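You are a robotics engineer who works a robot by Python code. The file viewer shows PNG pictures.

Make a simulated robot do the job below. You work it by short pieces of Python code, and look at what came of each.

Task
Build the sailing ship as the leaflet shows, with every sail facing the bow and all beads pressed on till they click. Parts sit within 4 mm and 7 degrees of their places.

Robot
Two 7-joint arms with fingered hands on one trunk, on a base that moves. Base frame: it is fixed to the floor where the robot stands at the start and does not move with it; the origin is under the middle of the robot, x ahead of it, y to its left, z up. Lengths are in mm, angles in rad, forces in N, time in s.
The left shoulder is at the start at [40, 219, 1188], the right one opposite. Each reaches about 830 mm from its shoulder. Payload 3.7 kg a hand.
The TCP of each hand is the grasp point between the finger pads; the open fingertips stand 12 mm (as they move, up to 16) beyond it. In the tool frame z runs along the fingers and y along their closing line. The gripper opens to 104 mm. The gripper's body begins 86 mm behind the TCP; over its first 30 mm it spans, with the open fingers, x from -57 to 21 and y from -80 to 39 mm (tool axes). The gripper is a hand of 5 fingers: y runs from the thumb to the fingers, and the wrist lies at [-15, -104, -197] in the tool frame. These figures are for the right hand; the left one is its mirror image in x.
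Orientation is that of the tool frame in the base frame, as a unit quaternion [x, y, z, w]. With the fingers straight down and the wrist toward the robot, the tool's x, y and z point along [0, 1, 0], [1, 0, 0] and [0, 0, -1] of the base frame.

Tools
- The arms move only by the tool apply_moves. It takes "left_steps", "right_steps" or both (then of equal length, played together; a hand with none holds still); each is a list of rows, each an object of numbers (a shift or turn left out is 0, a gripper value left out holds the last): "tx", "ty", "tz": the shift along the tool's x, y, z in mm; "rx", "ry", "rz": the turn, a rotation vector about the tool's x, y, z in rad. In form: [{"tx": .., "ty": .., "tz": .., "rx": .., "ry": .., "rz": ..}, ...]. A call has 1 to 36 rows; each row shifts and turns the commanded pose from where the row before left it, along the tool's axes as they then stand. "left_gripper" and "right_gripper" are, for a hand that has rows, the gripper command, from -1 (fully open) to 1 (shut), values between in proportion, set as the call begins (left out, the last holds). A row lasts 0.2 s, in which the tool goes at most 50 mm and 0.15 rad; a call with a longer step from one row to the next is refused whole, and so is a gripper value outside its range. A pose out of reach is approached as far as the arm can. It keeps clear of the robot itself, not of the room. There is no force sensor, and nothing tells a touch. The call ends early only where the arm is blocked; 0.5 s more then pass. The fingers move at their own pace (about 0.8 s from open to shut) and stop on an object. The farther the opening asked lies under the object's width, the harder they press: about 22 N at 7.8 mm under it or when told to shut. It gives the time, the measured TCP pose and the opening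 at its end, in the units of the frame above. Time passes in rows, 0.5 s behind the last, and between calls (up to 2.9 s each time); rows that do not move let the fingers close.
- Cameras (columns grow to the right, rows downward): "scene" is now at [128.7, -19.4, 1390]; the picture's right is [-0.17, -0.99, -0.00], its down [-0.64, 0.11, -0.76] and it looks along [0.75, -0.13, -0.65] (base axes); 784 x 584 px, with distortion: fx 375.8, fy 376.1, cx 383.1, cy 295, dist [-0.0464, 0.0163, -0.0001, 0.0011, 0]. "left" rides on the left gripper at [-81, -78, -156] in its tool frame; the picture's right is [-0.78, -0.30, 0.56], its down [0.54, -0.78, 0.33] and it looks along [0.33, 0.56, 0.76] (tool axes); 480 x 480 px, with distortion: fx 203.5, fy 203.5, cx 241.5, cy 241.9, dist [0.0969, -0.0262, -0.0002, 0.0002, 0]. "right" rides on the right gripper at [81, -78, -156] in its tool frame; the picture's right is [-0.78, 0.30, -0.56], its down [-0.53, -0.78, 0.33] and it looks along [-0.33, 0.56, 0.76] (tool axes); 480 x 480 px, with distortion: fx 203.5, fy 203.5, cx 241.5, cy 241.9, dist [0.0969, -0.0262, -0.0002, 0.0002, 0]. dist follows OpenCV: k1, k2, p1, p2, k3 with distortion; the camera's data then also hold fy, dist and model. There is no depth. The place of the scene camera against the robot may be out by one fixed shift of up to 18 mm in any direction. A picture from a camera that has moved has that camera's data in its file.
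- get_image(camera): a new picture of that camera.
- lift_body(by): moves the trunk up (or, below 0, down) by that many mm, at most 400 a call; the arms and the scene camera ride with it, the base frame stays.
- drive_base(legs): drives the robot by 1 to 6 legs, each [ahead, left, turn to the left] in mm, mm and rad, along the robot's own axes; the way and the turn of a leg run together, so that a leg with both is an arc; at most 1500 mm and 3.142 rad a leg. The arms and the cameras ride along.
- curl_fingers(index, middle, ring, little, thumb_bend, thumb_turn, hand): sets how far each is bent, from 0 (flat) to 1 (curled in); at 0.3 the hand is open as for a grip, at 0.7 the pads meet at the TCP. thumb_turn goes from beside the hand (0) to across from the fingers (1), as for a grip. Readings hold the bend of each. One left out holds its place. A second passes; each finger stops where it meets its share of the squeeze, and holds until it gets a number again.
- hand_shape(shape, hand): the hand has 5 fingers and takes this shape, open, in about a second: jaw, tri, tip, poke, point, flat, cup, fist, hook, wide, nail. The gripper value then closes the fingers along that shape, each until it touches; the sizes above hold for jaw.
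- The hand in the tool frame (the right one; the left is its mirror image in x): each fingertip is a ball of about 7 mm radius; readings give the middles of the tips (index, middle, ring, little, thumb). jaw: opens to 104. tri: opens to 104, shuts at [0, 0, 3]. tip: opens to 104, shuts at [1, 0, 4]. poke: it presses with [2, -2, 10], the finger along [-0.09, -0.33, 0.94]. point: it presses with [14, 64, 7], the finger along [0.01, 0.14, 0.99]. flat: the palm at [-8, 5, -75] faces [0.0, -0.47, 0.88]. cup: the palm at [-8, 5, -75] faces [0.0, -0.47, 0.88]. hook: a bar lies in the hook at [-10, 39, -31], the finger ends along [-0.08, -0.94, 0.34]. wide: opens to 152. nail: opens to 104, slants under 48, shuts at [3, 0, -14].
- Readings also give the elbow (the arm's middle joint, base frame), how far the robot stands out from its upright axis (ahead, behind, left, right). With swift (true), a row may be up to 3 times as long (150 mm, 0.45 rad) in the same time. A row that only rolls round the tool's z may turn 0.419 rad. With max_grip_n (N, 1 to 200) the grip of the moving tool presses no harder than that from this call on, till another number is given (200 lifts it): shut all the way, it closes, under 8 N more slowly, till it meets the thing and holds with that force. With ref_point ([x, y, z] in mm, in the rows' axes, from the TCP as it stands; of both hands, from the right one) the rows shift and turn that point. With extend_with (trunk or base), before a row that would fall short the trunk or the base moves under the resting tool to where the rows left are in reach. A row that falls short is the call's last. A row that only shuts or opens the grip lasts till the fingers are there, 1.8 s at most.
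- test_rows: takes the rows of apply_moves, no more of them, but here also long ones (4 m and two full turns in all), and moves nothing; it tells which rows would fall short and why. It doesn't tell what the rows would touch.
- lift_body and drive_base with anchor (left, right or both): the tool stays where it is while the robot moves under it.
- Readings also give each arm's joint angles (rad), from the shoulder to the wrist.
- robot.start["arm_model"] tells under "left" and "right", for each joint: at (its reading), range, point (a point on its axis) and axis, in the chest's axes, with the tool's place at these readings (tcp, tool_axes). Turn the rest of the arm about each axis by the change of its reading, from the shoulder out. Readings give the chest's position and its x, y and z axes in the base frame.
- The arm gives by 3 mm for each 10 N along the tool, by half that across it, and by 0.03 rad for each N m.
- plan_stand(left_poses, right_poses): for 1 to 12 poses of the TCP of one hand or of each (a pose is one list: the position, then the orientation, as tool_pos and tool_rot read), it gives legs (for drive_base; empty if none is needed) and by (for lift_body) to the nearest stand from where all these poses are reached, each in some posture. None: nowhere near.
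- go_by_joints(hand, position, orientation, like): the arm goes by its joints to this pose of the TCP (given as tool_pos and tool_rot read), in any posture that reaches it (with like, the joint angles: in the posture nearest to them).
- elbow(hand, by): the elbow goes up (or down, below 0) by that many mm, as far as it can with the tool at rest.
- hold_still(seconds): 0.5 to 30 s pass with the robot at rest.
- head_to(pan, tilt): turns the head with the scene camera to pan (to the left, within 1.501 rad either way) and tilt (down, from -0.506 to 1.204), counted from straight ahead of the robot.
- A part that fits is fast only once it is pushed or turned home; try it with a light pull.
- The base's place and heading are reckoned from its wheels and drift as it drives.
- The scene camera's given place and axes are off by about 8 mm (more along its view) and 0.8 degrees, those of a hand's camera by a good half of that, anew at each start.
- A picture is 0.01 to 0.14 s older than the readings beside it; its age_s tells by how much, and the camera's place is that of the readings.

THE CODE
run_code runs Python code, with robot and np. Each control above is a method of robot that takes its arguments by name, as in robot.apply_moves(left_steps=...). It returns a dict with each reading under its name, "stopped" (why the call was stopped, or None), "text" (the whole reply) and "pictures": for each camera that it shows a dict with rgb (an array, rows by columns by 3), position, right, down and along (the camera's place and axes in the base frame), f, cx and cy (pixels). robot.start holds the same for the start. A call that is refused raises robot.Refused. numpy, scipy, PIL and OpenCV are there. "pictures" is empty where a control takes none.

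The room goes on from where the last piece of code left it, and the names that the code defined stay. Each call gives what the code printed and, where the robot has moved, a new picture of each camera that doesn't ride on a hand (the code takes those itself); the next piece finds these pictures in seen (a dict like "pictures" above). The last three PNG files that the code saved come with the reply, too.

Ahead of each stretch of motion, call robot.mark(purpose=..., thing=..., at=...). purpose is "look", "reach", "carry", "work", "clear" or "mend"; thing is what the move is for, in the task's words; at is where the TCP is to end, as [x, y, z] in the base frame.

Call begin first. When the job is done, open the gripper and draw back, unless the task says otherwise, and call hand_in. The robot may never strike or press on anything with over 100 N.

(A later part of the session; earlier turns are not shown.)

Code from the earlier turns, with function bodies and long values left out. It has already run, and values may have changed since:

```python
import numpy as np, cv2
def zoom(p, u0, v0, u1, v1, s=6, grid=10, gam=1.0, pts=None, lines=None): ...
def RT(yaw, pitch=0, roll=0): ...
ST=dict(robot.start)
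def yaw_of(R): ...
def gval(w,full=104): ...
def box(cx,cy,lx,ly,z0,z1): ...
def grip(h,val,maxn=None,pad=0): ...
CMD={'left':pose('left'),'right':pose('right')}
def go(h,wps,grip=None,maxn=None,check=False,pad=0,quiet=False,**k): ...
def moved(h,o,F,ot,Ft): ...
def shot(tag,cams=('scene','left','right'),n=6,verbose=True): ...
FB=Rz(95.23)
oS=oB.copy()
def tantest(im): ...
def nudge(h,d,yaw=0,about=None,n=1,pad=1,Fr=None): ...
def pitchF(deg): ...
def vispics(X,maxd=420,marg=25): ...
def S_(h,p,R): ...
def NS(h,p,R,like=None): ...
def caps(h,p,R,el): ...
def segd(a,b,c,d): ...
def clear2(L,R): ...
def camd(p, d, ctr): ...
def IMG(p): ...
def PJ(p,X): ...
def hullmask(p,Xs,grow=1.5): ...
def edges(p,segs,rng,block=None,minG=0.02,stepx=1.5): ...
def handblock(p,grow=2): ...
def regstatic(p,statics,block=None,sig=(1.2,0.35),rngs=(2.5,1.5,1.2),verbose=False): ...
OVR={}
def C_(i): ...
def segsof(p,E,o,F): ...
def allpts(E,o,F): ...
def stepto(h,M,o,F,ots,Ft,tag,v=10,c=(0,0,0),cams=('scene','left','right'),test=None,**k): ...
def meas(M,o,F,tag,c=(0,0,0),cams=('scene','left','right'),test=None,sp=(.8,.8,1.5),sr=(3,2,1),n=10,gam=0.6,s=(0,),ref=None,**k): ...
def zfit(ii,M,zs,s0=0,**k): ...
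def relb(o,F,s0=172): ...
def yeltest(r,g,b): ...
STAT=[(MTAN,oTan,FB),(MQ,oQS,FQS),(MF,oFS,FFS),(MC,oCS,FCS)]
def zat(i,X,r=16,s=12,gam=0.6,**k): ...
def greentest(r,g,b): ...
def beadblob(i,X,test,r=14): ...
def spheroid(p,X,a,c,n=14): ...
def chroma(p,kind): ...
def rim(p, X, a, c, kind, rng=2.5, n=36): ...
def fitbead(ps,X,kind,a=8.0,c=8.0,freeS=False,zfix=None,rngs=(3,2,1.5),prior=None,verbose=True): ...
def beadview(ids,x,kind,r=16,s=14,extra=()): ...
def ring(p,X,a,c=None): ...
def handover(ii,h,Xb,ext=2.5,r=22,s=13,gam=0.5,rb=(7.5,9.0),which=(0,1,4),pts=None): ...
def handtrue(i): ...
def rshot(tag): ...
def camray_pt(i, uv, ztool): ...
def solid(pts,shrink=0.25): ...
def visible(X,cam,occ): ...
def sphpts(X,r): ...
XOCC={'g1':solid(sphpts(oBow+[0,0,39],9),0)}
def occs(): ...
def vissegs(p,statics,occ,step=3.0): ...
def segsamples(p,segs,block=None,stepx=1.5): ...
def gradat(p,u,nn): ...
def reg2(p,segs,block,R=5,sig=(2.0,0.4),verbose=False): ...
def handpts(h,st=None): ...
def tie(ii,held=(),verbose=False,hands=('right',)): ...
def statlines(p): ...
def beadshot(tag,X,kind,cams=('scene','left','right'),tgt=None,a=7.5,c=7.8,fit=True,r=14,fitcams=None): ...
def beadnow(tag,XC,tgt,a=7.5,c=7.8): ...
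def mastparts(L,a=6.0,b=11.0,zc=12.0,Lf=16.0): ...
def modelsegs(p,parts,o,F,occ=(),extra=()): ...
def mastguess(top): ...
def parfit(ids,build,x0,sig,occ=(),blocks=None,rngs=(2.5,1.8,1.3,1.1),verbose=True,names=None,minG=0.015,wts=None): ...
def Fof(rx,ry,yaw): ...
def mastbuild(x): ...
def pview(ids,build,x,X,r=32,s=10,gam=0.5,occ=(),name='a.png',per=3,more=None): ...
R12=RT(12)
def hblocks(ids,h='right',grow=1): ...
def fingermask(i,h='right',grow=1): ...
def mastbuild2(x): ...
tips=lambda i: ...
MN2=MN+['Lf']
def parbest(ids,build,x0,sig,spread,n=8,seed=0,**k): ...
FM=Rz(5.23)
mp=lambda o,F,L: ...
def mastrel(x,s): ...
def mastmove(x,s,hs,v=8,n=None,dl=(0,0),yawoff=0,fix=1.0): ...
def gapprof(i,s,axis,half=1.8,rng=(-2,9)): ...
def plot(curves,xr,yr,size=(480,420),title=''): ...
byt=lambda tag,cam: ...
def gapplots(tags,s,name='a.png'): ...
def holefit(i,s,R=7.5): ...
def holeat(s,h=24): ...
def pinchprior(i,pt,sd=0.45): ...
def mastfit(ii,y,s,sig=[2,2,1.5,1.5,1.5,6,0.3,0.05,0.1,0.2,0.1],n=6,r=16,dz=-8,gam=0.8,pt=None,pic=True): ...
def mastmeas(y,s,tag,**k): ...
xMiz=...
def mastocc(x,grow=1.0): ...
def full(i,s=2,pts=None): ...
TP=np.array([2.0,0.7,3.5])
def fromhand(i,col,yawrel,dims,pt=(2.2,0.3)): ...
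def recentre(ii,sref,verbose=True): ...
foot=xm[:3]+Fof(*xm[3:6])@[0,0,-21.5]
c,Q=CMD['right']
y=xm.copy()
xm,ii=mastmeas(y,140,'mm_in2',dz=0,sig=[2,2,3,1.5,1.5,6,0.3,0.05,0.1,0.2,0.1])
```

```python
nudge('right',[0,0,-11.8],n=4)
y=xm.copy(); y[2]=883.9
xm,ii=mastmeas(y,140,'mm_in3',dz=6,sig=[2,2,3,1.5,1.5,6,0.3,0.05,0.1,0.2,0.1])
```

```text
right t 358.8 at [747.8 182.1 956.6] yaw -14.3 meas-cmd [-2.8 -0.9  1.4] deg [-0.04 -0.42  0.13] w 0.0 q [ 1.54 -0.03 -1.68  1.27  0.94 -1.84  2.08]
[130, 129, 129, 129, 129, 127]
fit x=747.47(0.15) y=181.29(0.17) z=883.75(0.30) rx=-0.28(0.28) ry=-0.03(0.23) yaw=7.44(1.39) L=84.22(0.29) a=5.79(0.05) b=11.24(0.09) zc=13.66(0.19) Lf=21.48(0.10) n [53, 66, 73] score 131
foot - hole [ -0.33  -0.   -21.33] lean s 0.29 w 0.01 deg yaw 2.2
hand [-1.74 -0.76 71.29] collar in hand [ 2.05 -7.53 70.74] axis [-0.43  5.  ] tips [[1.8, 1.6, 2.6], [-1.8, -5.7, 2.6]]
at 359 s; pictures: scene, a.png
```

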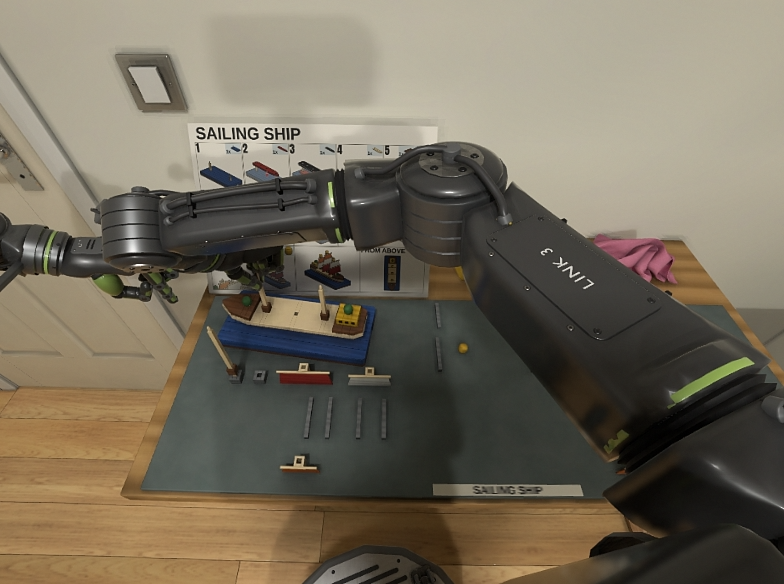

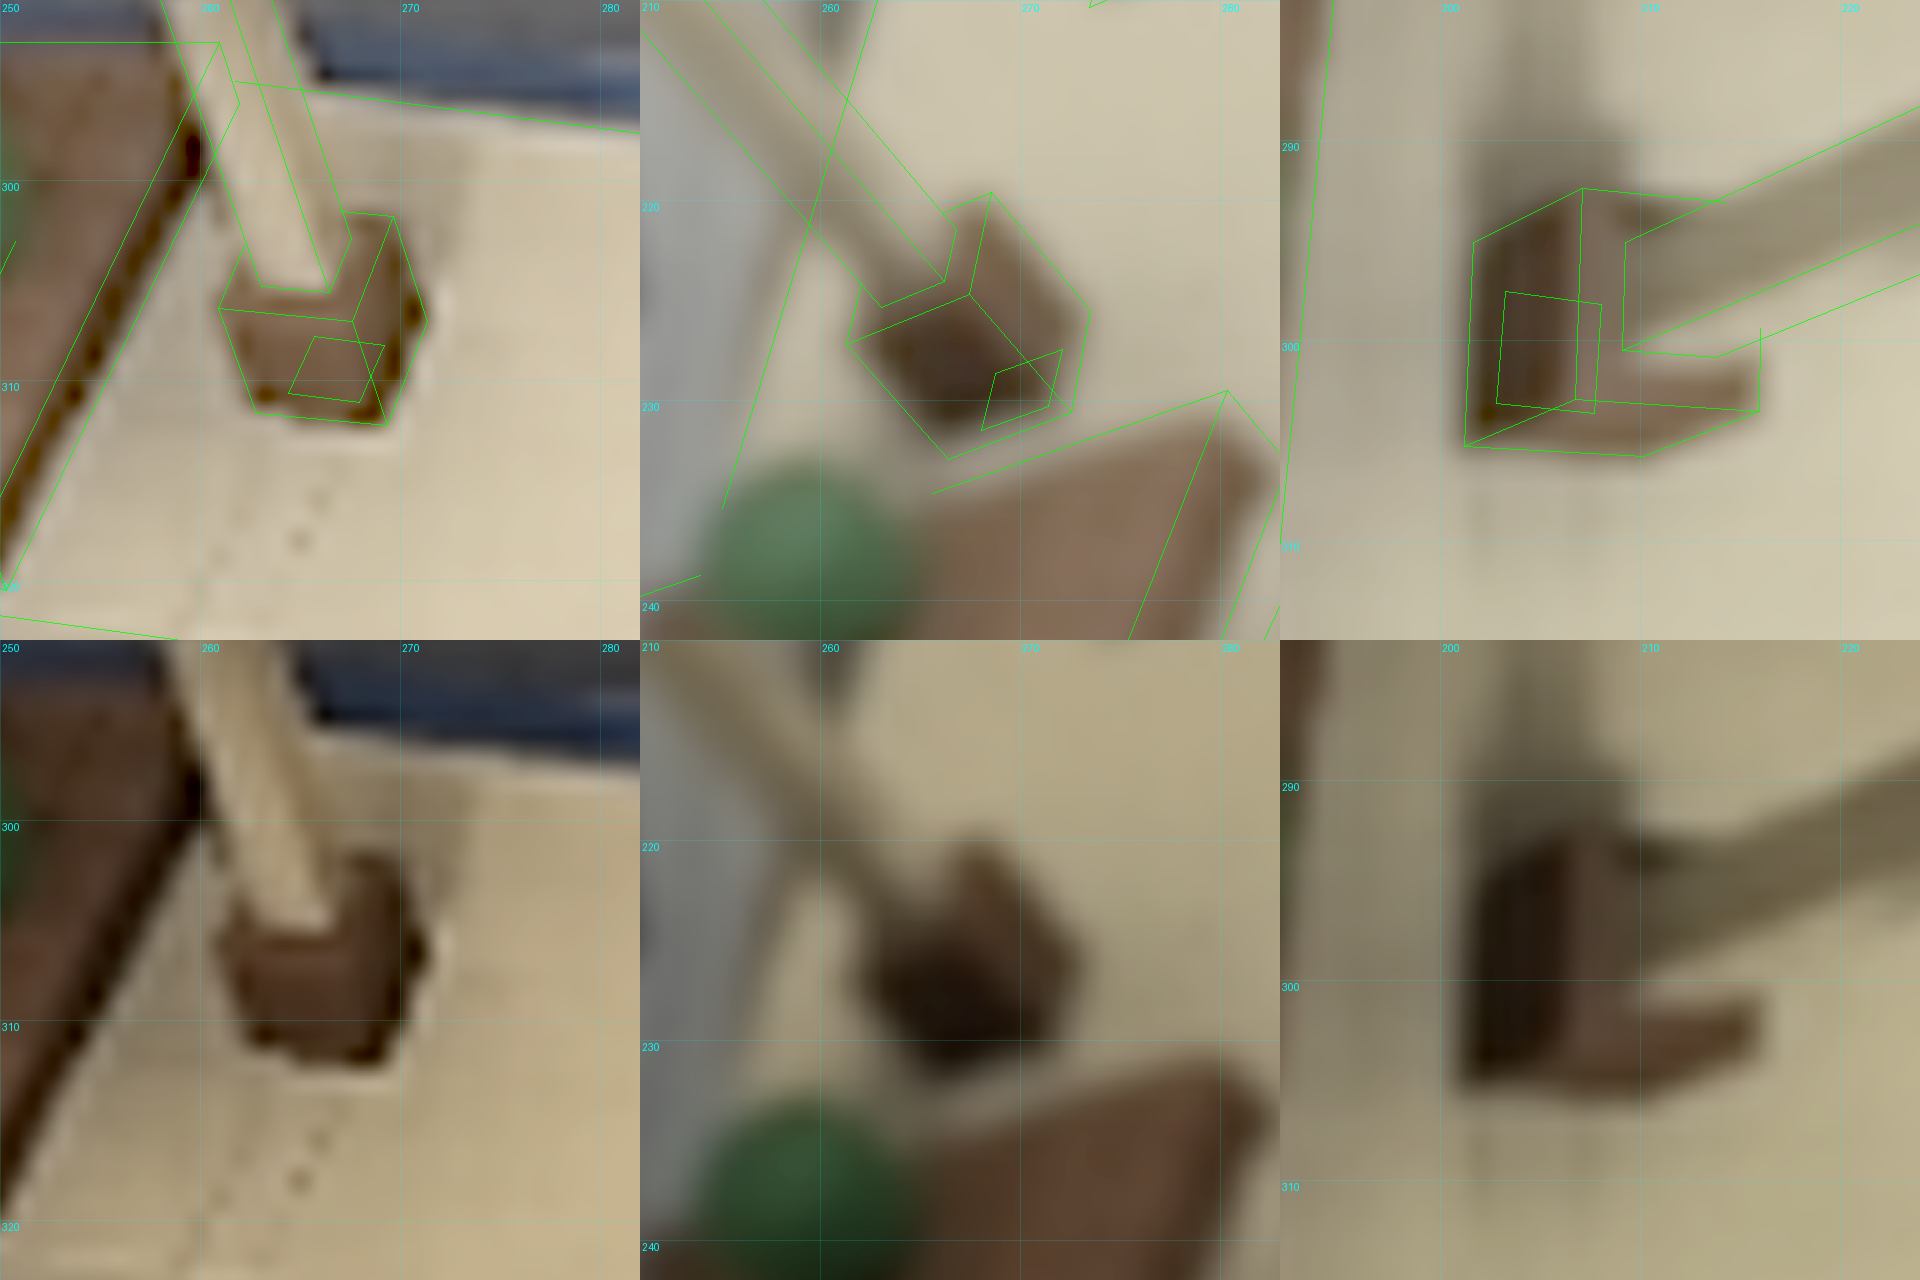

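```python
xFor=xm.copy(); xFor[6]=85.5
robot.mark(purpose='clear',thing='medium mast',at=(CMD['right'][0]+[0,0,45]).tolist())
grip('right',gval(24))
XOCC['for1'],XOCC['for2']=mastocc(xFor)
c,Q=CMD['right']
hv=np.array([638.8,195.1,975+17.])-R12@[TP[0],TP[1],0]+[2.5,1.5,0]
robot.mark(purpose='reach',thing='tall mast',at=(hv-[0,0,38]).tolist())
go('right',[(c+[0,0,38],Q),(np.array([700,188,1004.]),RT(0)),(hv,R12)],v=24,pad=1,check=True)
ii=shot('mt_hover',verbose=False,n=8); tie(ii,verbose=True); ids=list(ii.values())
xT2=np.r_[638.8,195.1,859,0,0,12,107,6.1,11.4,13.3,11]
xT2=parbest(ids,mastbuild2,xT2,[2,2,2,1,1,3,2,0,0,0,0],np.array([.6,.6,.6,.3,.3,1,1,0,0,0,0]),blocks=hblocks(ids),names=MN2,n=6)
pview(ids,mastbuild2,xT2,xT2[:3]+[0,0,55],r=[40,64,53],s=None);
```

```text
right [748.3 183.2 954.6] yaw -14.3 z-axis [ 0.084 -0.031 -0.996] w 23.7 q [ 1.53 -0.03 -1.68  1.27  0.94 -1.84  2.08] elbow [692.4, -88.1, 1176.6]
t 360.3 stopped None chest [296.2, -118.3, 1192.6]
[[0.3, 18.6, 3.8], [-8.5, -4.5, -47.9], [-25.6, -7.1, -55.6], [-35.9, -8.1, -61.4], [-0.1, -20.5, 2.3]]
right t 362.4 at [636.6 193.7 991.4] yaw 12.1 meas-cmd [-4.4 -0.8 -0.6] deg [ 0.19 -0.31  0.09] w 23.8 q [ 1.66 -0.01 -1.66  1.64  1.05 -1.76  1.98]
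reg2 scene shift [-0.5  0.5] n 459 d [ 1.43  0.47 -0.76 -0.29 -0.12  0.24] med 0.26
reg2 left shift [0. 0.] n 234 d [ 1.08 -3.46 -0.78 -0.27  0.3   0.33] med 0.20
reg2 right shift [ 0.  -0.5] n 131 d [ 0.97 -0.57 -0.87 -0.48  0.12  0.4 ] med 0.30
[276, 276, 275, 275, 275, 270]
fit x=638.75(0.10) y=193.99(0.15) z=859.59(0.29) rx=-0.46(0.14) ry=0.49(0.10) yaw=7.33(0.92) L=108.90(0.51) n [105, 151, 93] score 277
at 362 s; pictures: scene, a.png
```

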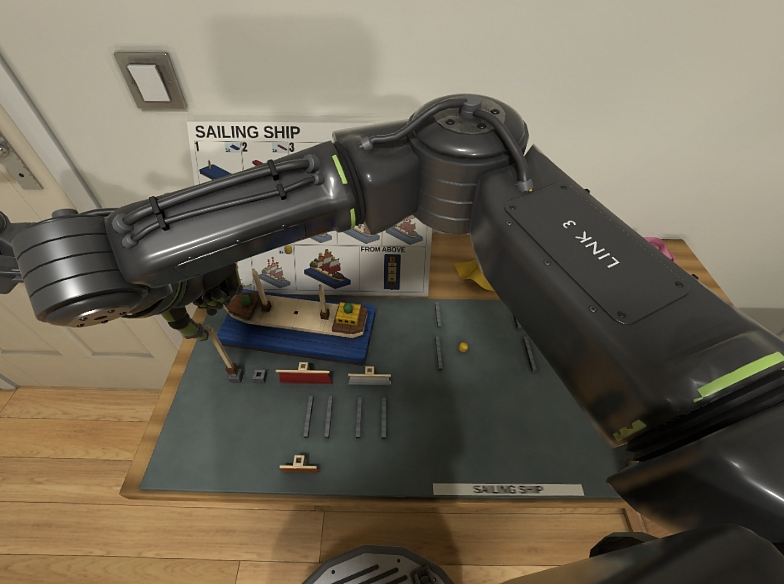

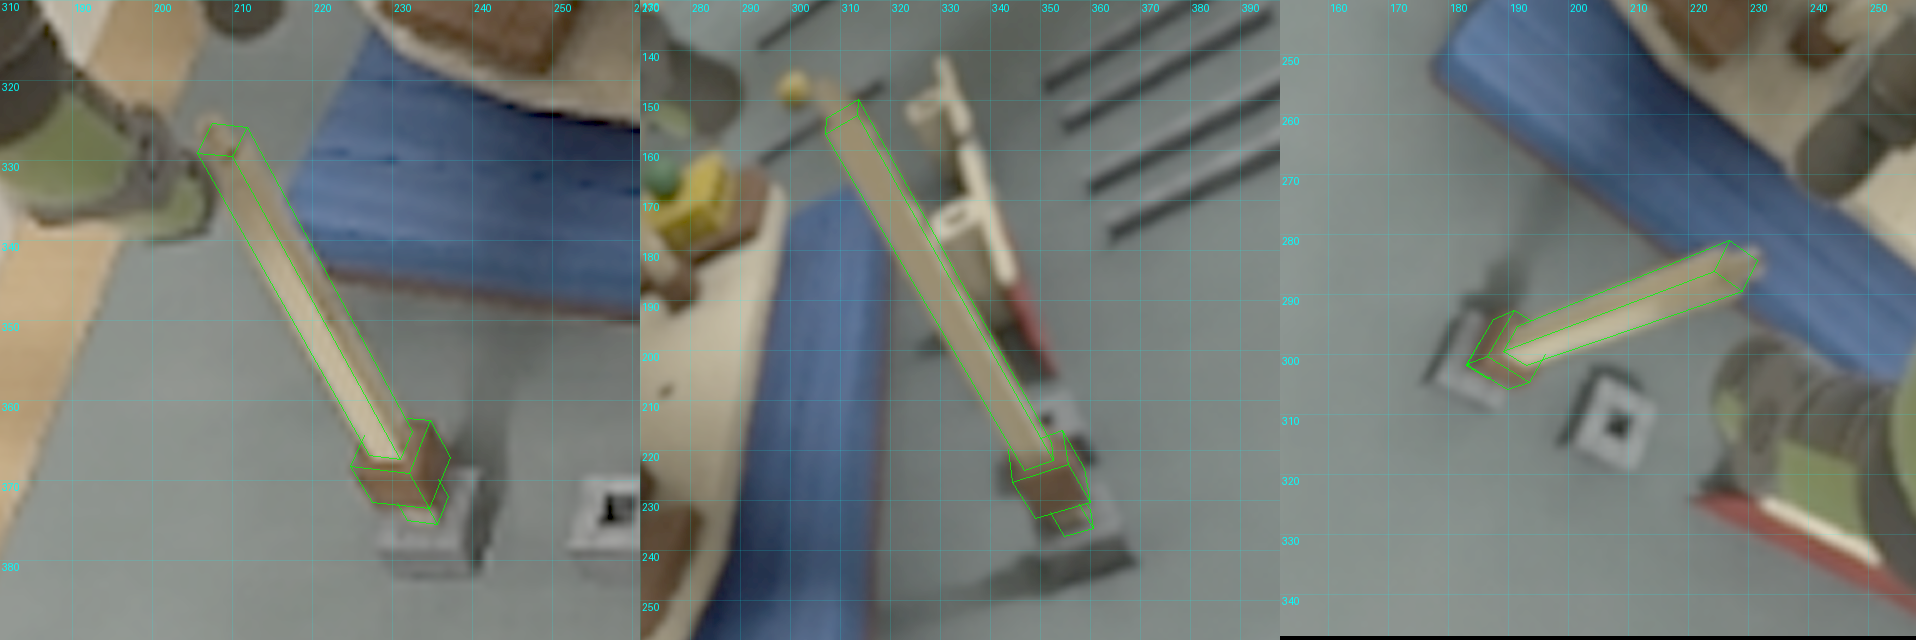

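```python
ph_,Rh=handtrue(ii['right']); o,F=mastbuild2(xT2)[2:]; G=o+F@[0,0,92]; d=G-Rh@TP-ph_; print(d,yaw_of(Rh))
c,Q=CMD['right']
go('right',[(c+d*[1,1,0.25],Q),(c+d,Q)],v=12,blend=1,pad=1)
ii=shot('mt_down',verbose=False,n=8); tie(ii,verbose=True); ids=list(ii.values())
x_=parbest(ids,mastbuild2,xT2,[2,2,1,0.5,0.5,3,0.3,0,0,0,0],np.array([.6,.6,.3,.2,.2,1,0,0,0,0,0]),blocks=hblocks(ids),names=MN2,n=5)
j=ii['right']; ph_,Rh=handtrue(j); o,F=mastbuild2(x_)[2:]; print('mast in hand',np.round(Rh.T@(o+F@[0,0,92]-ph_),2),'want',TP,ST['right_fingertips'])
pview(ids,mastbuild2,x_,x_[:3]+[0,0,85],r=[32,40,40],s=None,more=lambda p:[ring(p,t,7) for t in tips(j)]);
```

```text
[  0.06339491   1.91242881 -35.57108878] 12.50728664750479
right t 363.7 at [636.7 194.5 955.1] yaw 12.0 meas-cmd [-4.4 -1.9 -1.3] deg [-0.06 -0.25  0.02] w 23.8 q [ 1.58 -0.03 -1.72  1.62  0.99 -1.71  2.02]
reg2 scene shift [-0.5  0.5] n 408 d [ 1.64  0.61 -0.78 -0.33 -0.13  0.3 ] med 0.21
reg2 left shift [ 0.  -0.5] n 159 d [ 2.41 -2.73 -0.92 -0.04  0.18  0.03] med 0.19
reg2 right shift [ 0.  -0.5] n 130 d [ 0.24 -0.34 -0.18 -0.67  0.05  0.5 ] med 0.21
[248, 247, 247, 246, 243]
fit x=638.72(0.13) y=193.95(0.13) z=858.69(0.21) rx=-0.57(0.12) ry=0.66(0.12) yaw=16.38(1.23) L=109.24(0.25) n [103, 130, 112] score 251
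mast in hand [2.54 1.41 5.71] want [2.  0.7 3.5] [[0.3, 18.6, 3.8], [-9.2, -4.0, -47.3], [-25.6, -7.1, -55.6], [-37.1, -8.2, -62.3], [-0.1, -20.5, 2.3]]
at 364 s; pictures: scene, a.png
```

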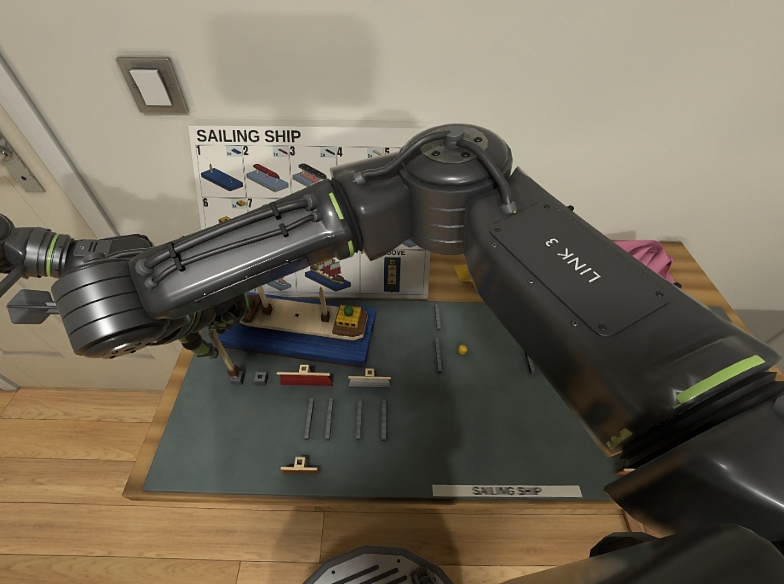

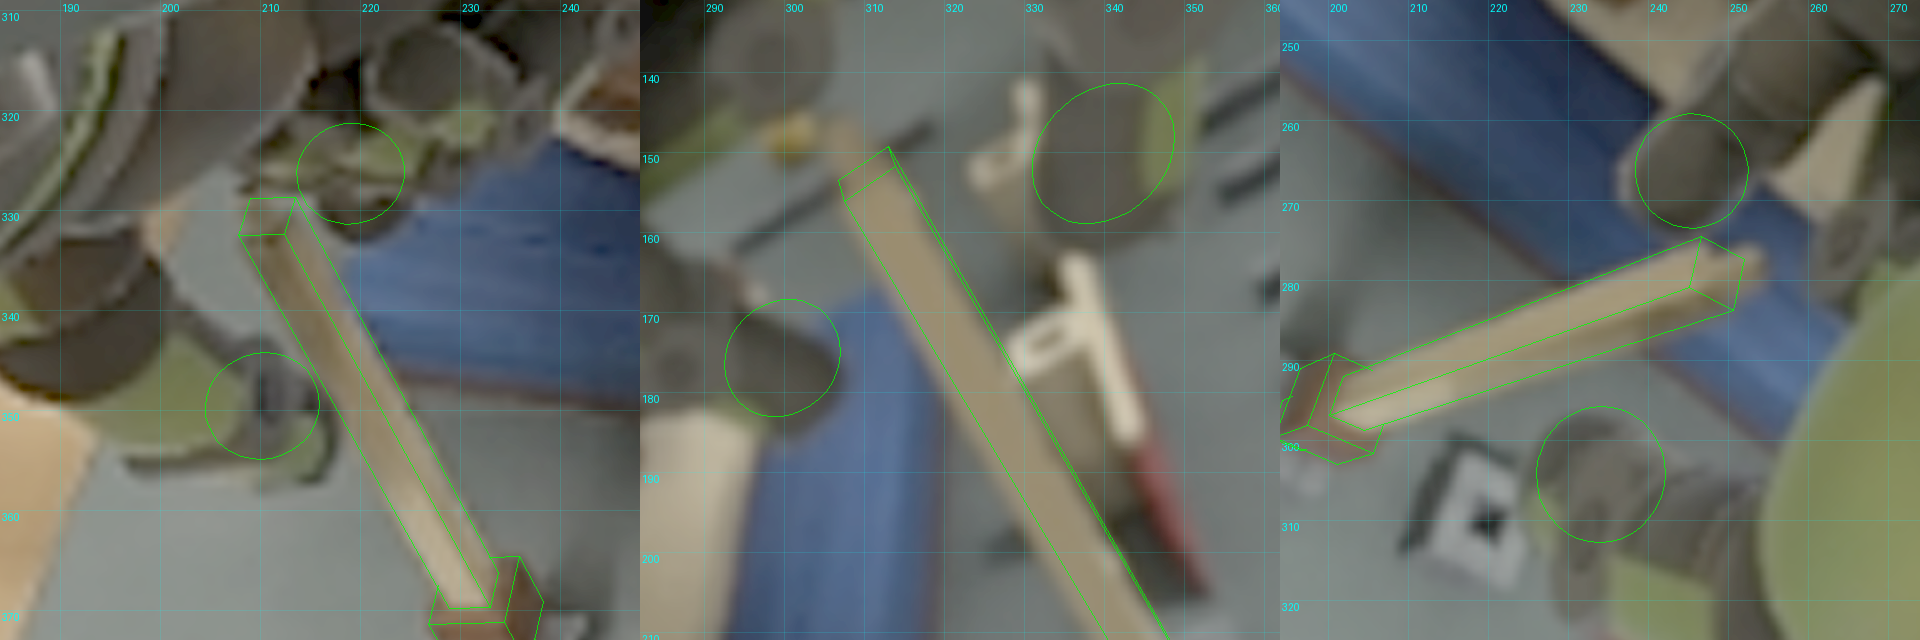

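```python
c,Q=CMD['right']
go('right',[(c+Q@np.array([0.9,0.2,0.5]),Q)],n=1,grip=gval(1.0),maxn=5,pad=5)
print(ST['right_fingertips'],ST['right_bend'])
i1=rshot('mt_closed')
zoom(C_(i1),205,250,275,320,s=9,gam=0.5,lines=[ring(C_(i1),t,7) for t in tips(i1)]).save('a.png')
```

```text
right t 365.4 at [637.3 194.7 956.7] yaw 12.0 meas-cmd [-3.8 -2.6  0.8] deg [ 0.03 -0.32  0.02] w 1.9 q [ 1.58 -0.03 -1.72  1.61  0.99 -1.7   2.01]
[[0.8, 5.0, 3.7], [-9.0, -3.8, -53.5], [-24.3, -7.0, -61.1], [-36.8, -7.1, -65.7], [-0.4, -9.5, 3.3]] [0.69, 0.97, 0.99, 0.99, 0.68, 1.0]
at 365 s; pictures: scene, a.png
```

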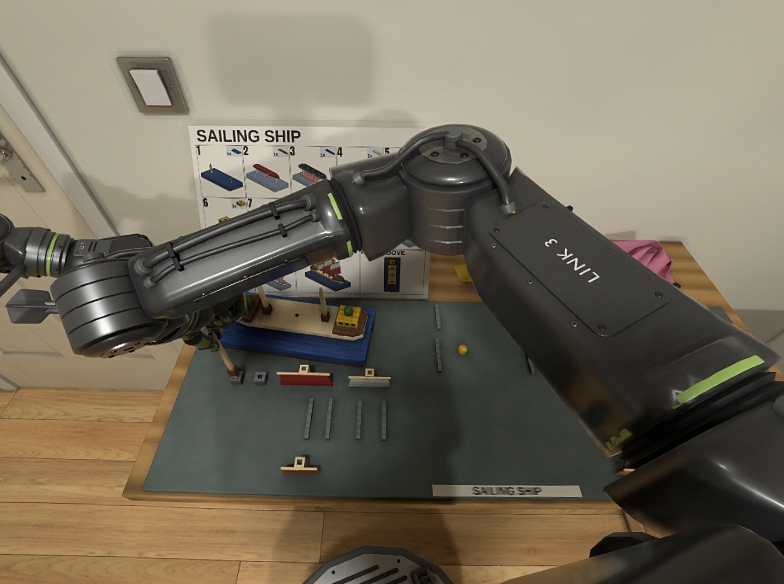

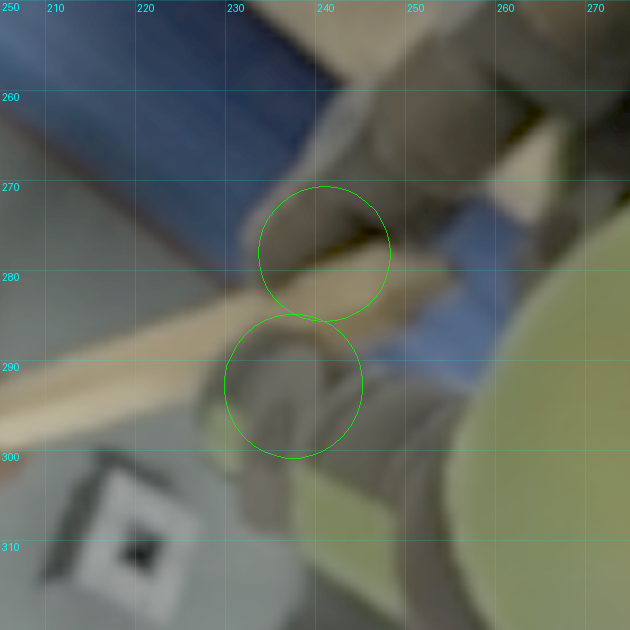

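```python
robot.mark(purpose='carry',thing='tall mast',at=(oS+FB@[90,0,120]).tolist())
c,Q=CMD['right']
go('right',[(c+[0,0,34],Q)],n=5,blend=1,pad=1); print(ST['right_fingertips'])
ii=shot('mt_up',verbose=False,n=8); tie(ii); ids=list(ii.values())
dims=[108.9,6.0,11.3,13.5,21.5]
best=[]
for cx_ in (0.5,3.5):
    for cy_ in (-9,-6,-3,0):
        best.append(parfit(ids,mastbuild2,fromhand(ii['right'],[cx_,cy_,96.5],3,dims,pt=(2.3,-1.2)),[4,4,2,3,3,8,0.2,0,0,0,0],verbose=False,blocks=hblocks(ids,grow=0),more=pinchprior(ii['right'],(2.3,-1.2),0.8)))
print([round(b[1]) for b in best]); xm=max(best,key=lambda b:b[1])[0]; print(np.round(xm,2))
ph_,Rh=handtrue(ii['right']); print('collar in hand',np.round(Rh.T@(xm[:3]-ph_),2),'axis',np.round(np.degrees(Rh.T@Fof(*xm[3:6])[:,2])[:2],2))
pview(ids,mastbuild2,xm,xm[:3]+[0,0,40],r=[40,64,45],s=None);
```

```text
right t 366.7 at [636.6 196.4 989.7] yaw 12.2 meas-cmd [-4.5 -0.9 -0.2] deg [ 0.03 -0.32  0.18] w 1.9 q [ 1.63 -0.02 -1.66  1.62  1.03 -1.75  1.98]
[[0.8, 5.0, 3.7], [-8.6, -2.8, -57.0], [-24.6, -6.3, -64.5], [-36.6, -6.0, -69.3], [-0.4, -9.5, 3.3]]
[254, 254, 250, 162, 260, 254, 242, 133]
[633.5  193.37 893.07  -1.32   3.81  10.86 108.88   6.    11.3   13.5
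  21.5 ]
collar in hand [ 1.14 -6.28 96.45] axis [0.02 4.05]
at 367 s; pictures: scene, a.png
```

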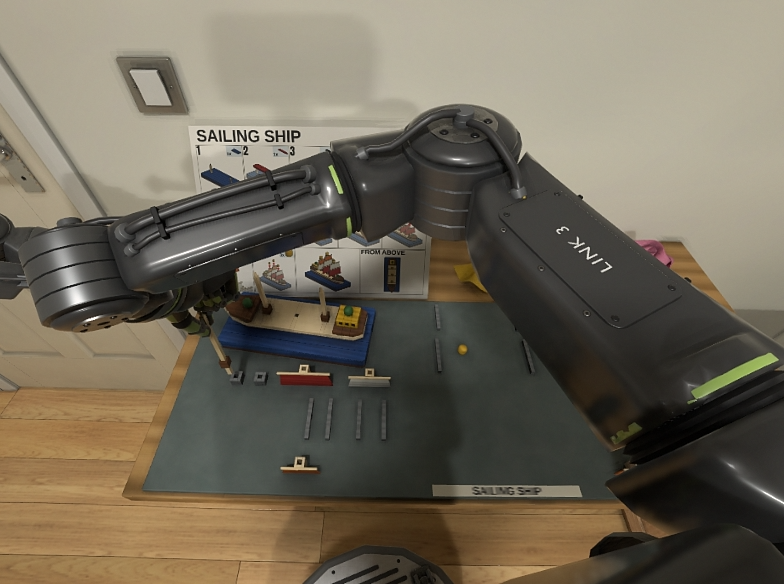

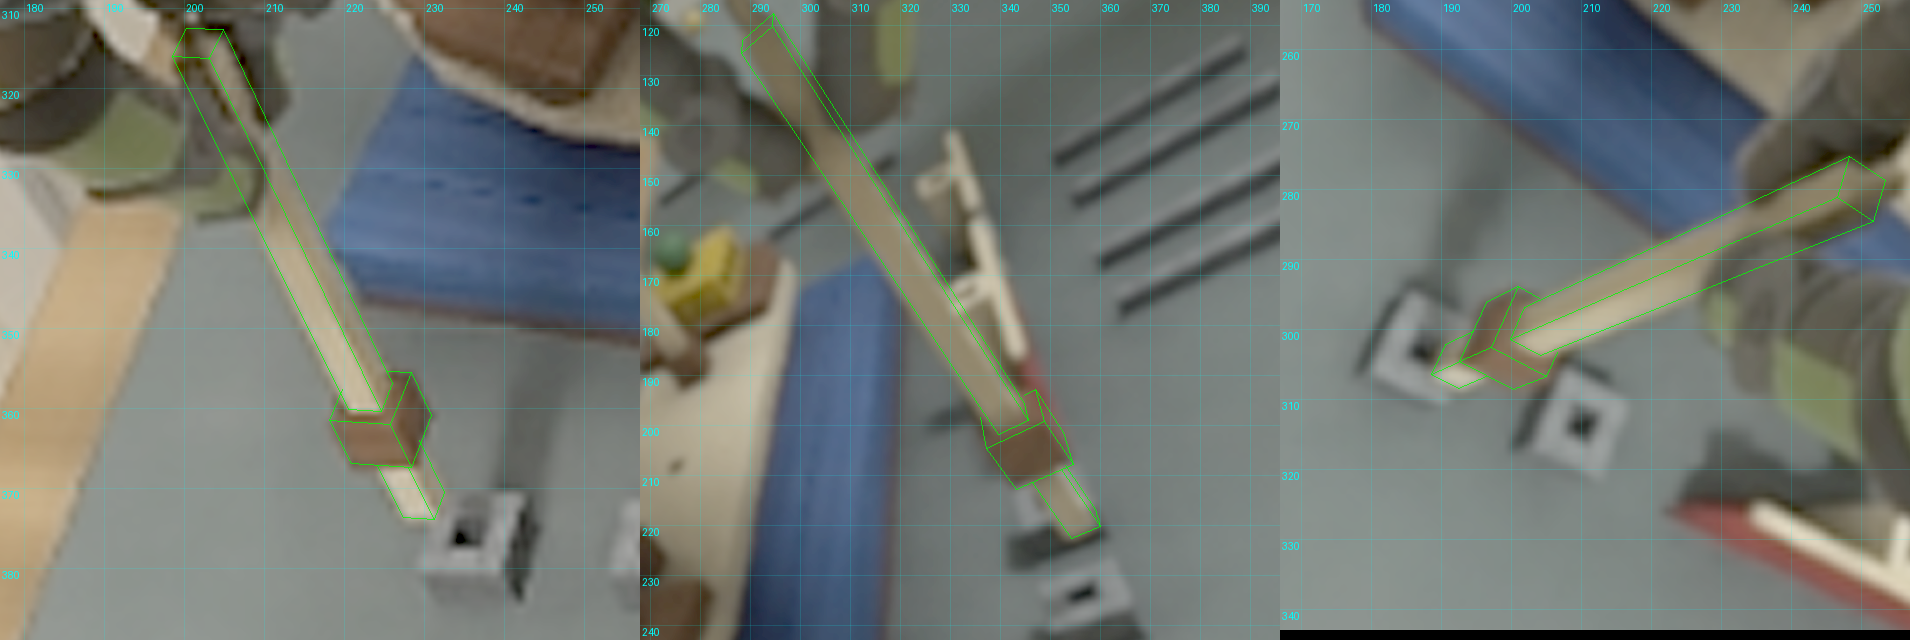

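```python
F0=Fof(*xm[3:6]); foot0=xm[:3]+F0@[0,0,-21.5]; off=ph_-CMD['right'][0]; print(off)
pT,RTt=moved('right',foot0,F0,holeat(90,24+13),FM); pT=pT+off-np.array([-2.0,-2.2,-1.0])
c,Q=CMD['right']
wps=[(c+[8,-8,26],Q),(np.array([700,137,pT[2]+10]),RTt),(pT+[-8,0,4],RTt),(pT,RTt)]
print(np.round(pT,1)); go('right',wps,v=24,pad=1,check=True)
colin=Rh.T@(xm[:3]-ph_)
y=np.r_[holeat(90,24+13+21.5),0,0,5.2,dims]
ii=shot('mt_hover_deck',verbose=False,n=8); tie(ii,[mp(y[:3],FM,y[6])]); recentre(ii,90)
y2=fromhand(ii['right'],colin,-1,dims,pt=(1.3,0.2)); mastrel(y2,90)
xm=mastfit(ii,y2,90,sig=[3,3,2,2,2,8,0.5,0.05,0.1,0.2,0.1],n=10,r=24,dz=0,pt=(1.8,-0.6))
```

```text
[-1.46887432 -2.9968993  -0.40231213]
[ 753.6  132.8 1015.9]
right t 369.0 at [ 750.5  130.6 1016.1] yaw 6.5 meas-cmd [-3.1 -2.2  0.2] deg [ 0.18 -0.32  0.21] w 1.9 q [ 1.74  0.28 -1.72  1.74  1.03 -1.68  1.91]
scene [ 0.02 -0.04  6.13  6.97]
left [-1.29 -0.18  6.47  5.19]
right [0.32 0.64 5.62 5.05]
foot - hole [-1.81 -2.   11.34] lean s -0.39 w 0.26 deg yaw 1.0
[230, 230, 229, 229, 228, 228, 228, 228, 225, 224]
fit x=752.23(0.12) y=131.11(0.09) z=919.29(0.26) rx=0.26(0.11) ry=-0.21(0.15) yaw=8.32(1.32) L=108.56(0.34) a=5.99(0.04) b=11.22(0.08) zc=13.63(0.18) Lf=21.51(0.10) n [87, 121, 91] score 224
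foot - hole [-0.79 -0.45 14.18] lean s -0.24 w 0.24 deg yaw 3.1
hand [ -3.93  -1.11 129.47] collar in hand [ 2.29 -7.57 93.51] axis [0.24 3.99] tips [[0.8, 5.0, 3.7], [-0.4, -9.5, 3.3]]
at 369 s; pictures: scene, a.png
```

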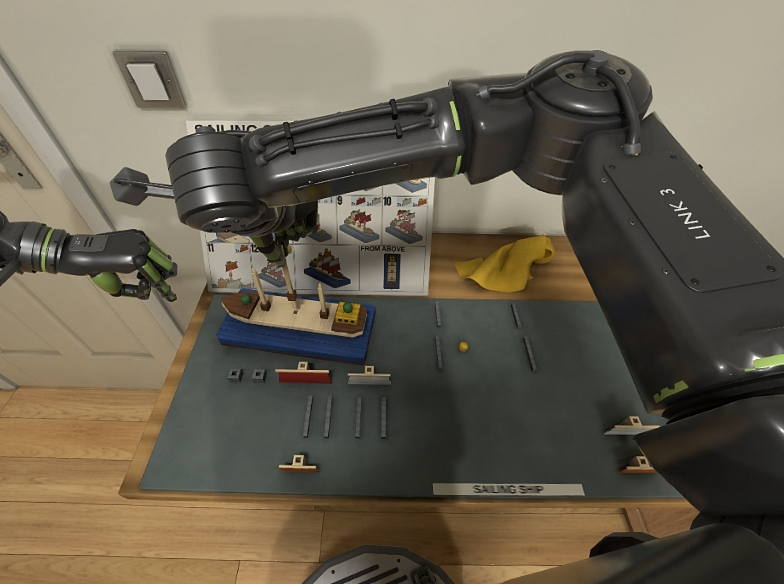

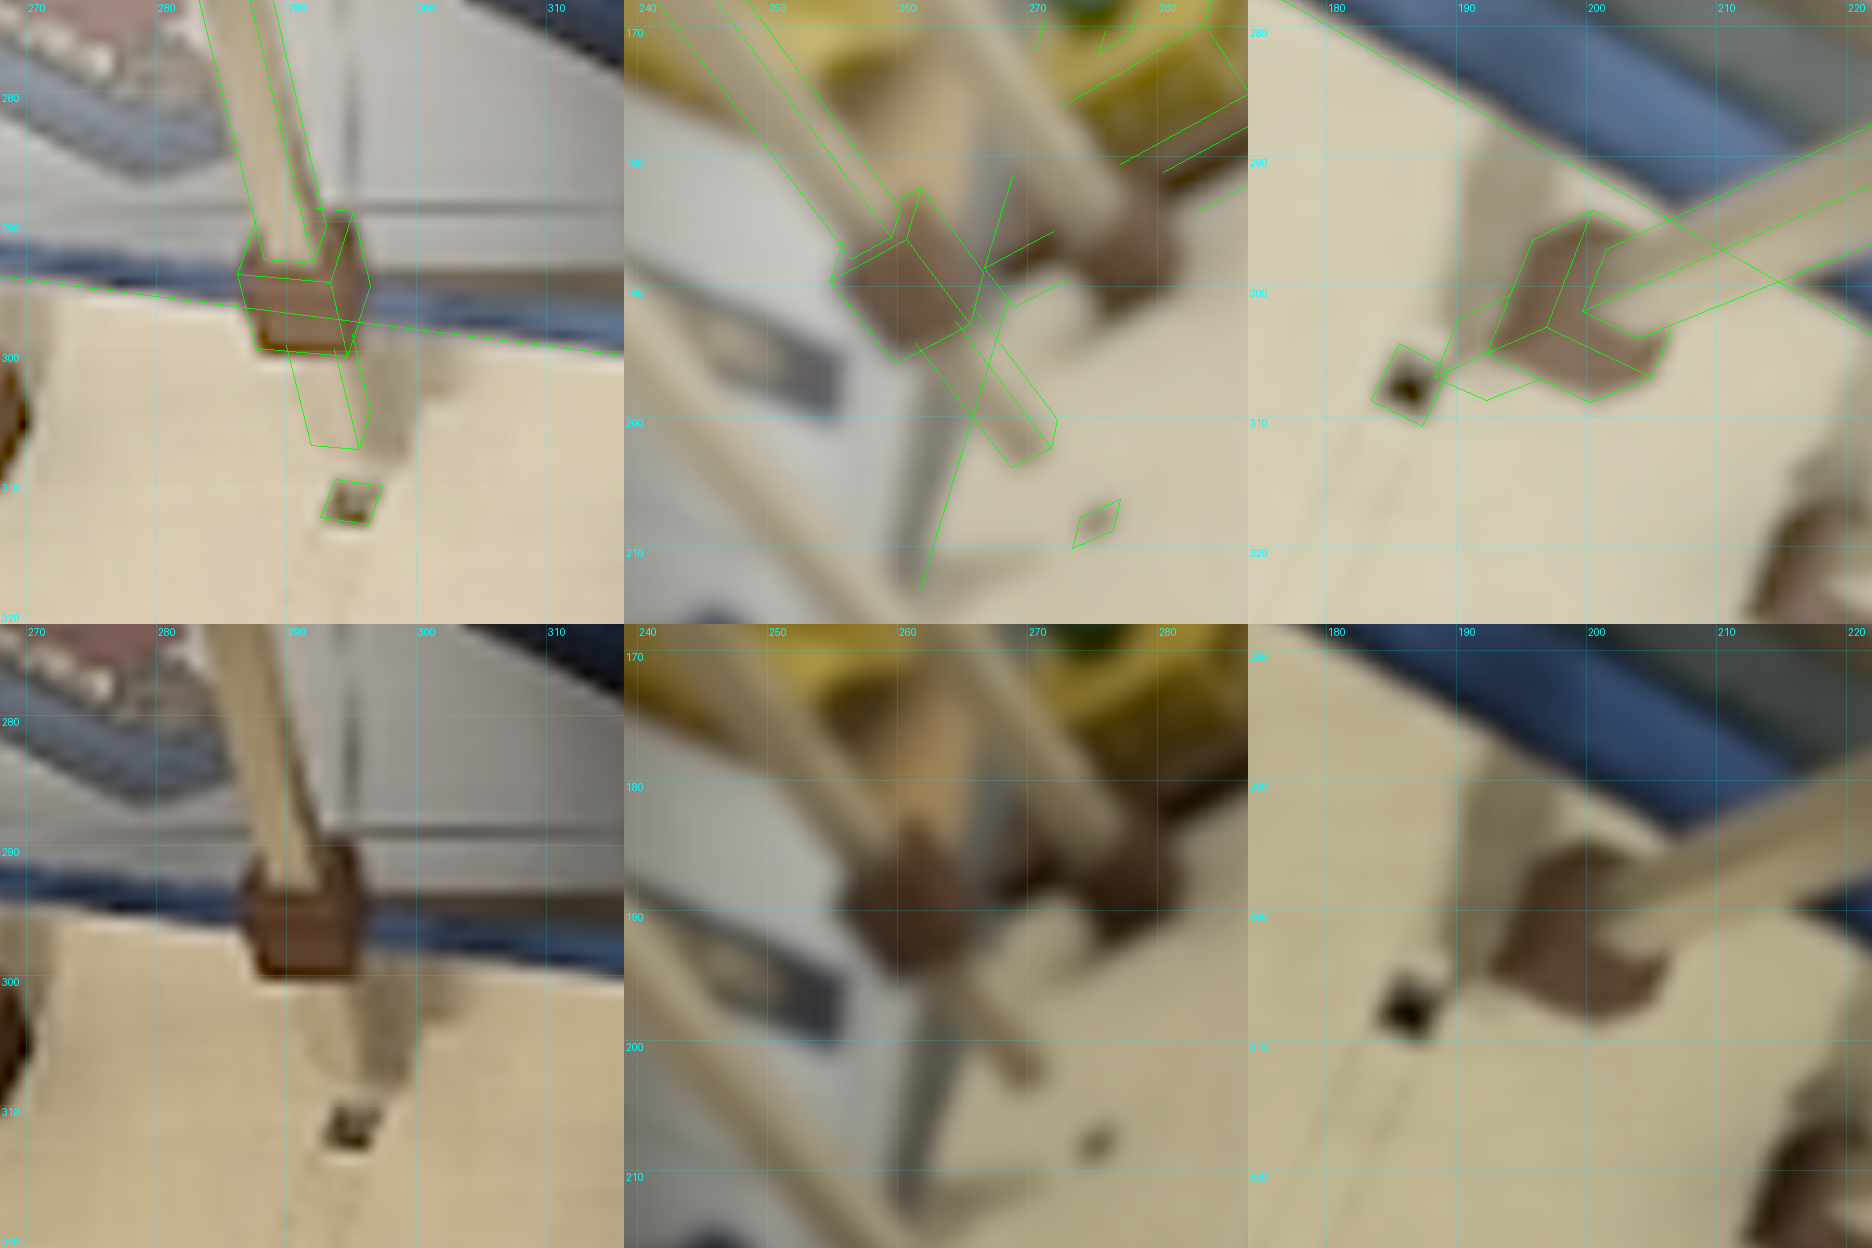

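```python
def collarshift(i,held=()):
    out=[]; p=C_(i); blk=hblocks([i],grow=0)[0]
    for Xs in held: blk=blk|hullmask(p,Xs,1.5)
    for x in (xMiz,xFor):
        def b(z,x=x): return [box(0,0,11.3,11.3,0,13.4),box(0,0,6,6,13.4,30)],[],np.r_[x[:2],883.7]+FB@[z[0],z[1],0],Fof(0,0,5.2)
        try:
            z,sc=parfit([i],b,[0,0],[2,2],occ=[solid(allpts(*s_)) for s_ in STAT],blocks=[blk],rngs=(1.8,1.3,1.1),verbose=False); out.append(np.r_[z,sc])
        except Exception as e: out.append(np.array([0,0,0.]))
    return np.array(out)
CREF={c_:collarshift(i,[mp(xm[:3],FM,109)]) for c_,i in ii.items()}; print({k:np.round(v,2).tolist() for k,v in CREF.items()})
def collarcentre(ii,held=()):
    for c_,i in ii.items():
        r=collarshift(i,held); w=np.minimum(r[:,2],CREF[c_][:,2])**2+1e-6; d=((r[:,:2]-CREF[c_][:,:2])*w[:,None]).sum(0)/w.sum(); print(c_,np.round(r[:,:2]-CREF[c_][:,:2],2).tolist(),np.round(w**.5))
        OVR[i]=camd(C_(i),np.r_[-FB@[d[0],d[1],0],0,0,0],None)
y=mastmove(xm,90,[6,1.8],v=8,fix=0.6)
ii=shot('mt_2',verbose=False,n=8); hp=[mp(y[:3],Fof(*y[3:6]),y[6])]; tie(ii,hp); collarcentre(ii,hp)
xm=mastfit(ii,y,90,pt=(1.8,-0.6))
```

```text
{'scene': [[-0.5, -0.03, 16.66], [0.58, 0.04, 15.88]], 'left': [[-2.97, -1.26, 13.1], [-0.83, -1.48, 20.07]], 'right': [[-0.51, -0.79, 23.47], [0.43, -0.03, 27.84]]}
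right t 370.1 at [ 750.8  131.2 1002.7] yaw 4.5 meas-cmd [-2.6 -2.6 -0.8] deg [ 0.15 -0.38  0.03] w 1.9 q [ 1.72  0.26 -1.73  1.72  1.02 -1.69  1.94]
scene [[0.01, -0.06], [-0.08, -0.18]] [17. 16.]
left [[-0.15, -0.13], [-0.59, -0.07]] [12. 20.]
right [[-0.19, 0.29], [0.05, 0.31]] [23. 25.]
[221, 221, 221, 221, 220, 219]
fit x=752.03(0.11) y=132.56(0.10) z=907.17(0.24) rx=0.19(0.12) ry=-0.15(0.14) yaw=7.37(1.29) L=108.76(0.25) a=5.94(0.04) b=11.23(0.09) zc=13.62(0.18) Lf=21.52(0.10) n [80, 108, 96] score 220
foot - hole [ 0.65 -0.36  2.06] lean s -0.18 w 0.17 deg yaw 2.1
hand [ -2.3   -1.07 117.62] collar in hand [ 2.16 -7.46 93.78] axis [0.26 3.91] tips [[0.8, 5.0, 3.7], [-0.4, -9.5, 3.3]]
at 370 s; pictures: scene, a.png
```

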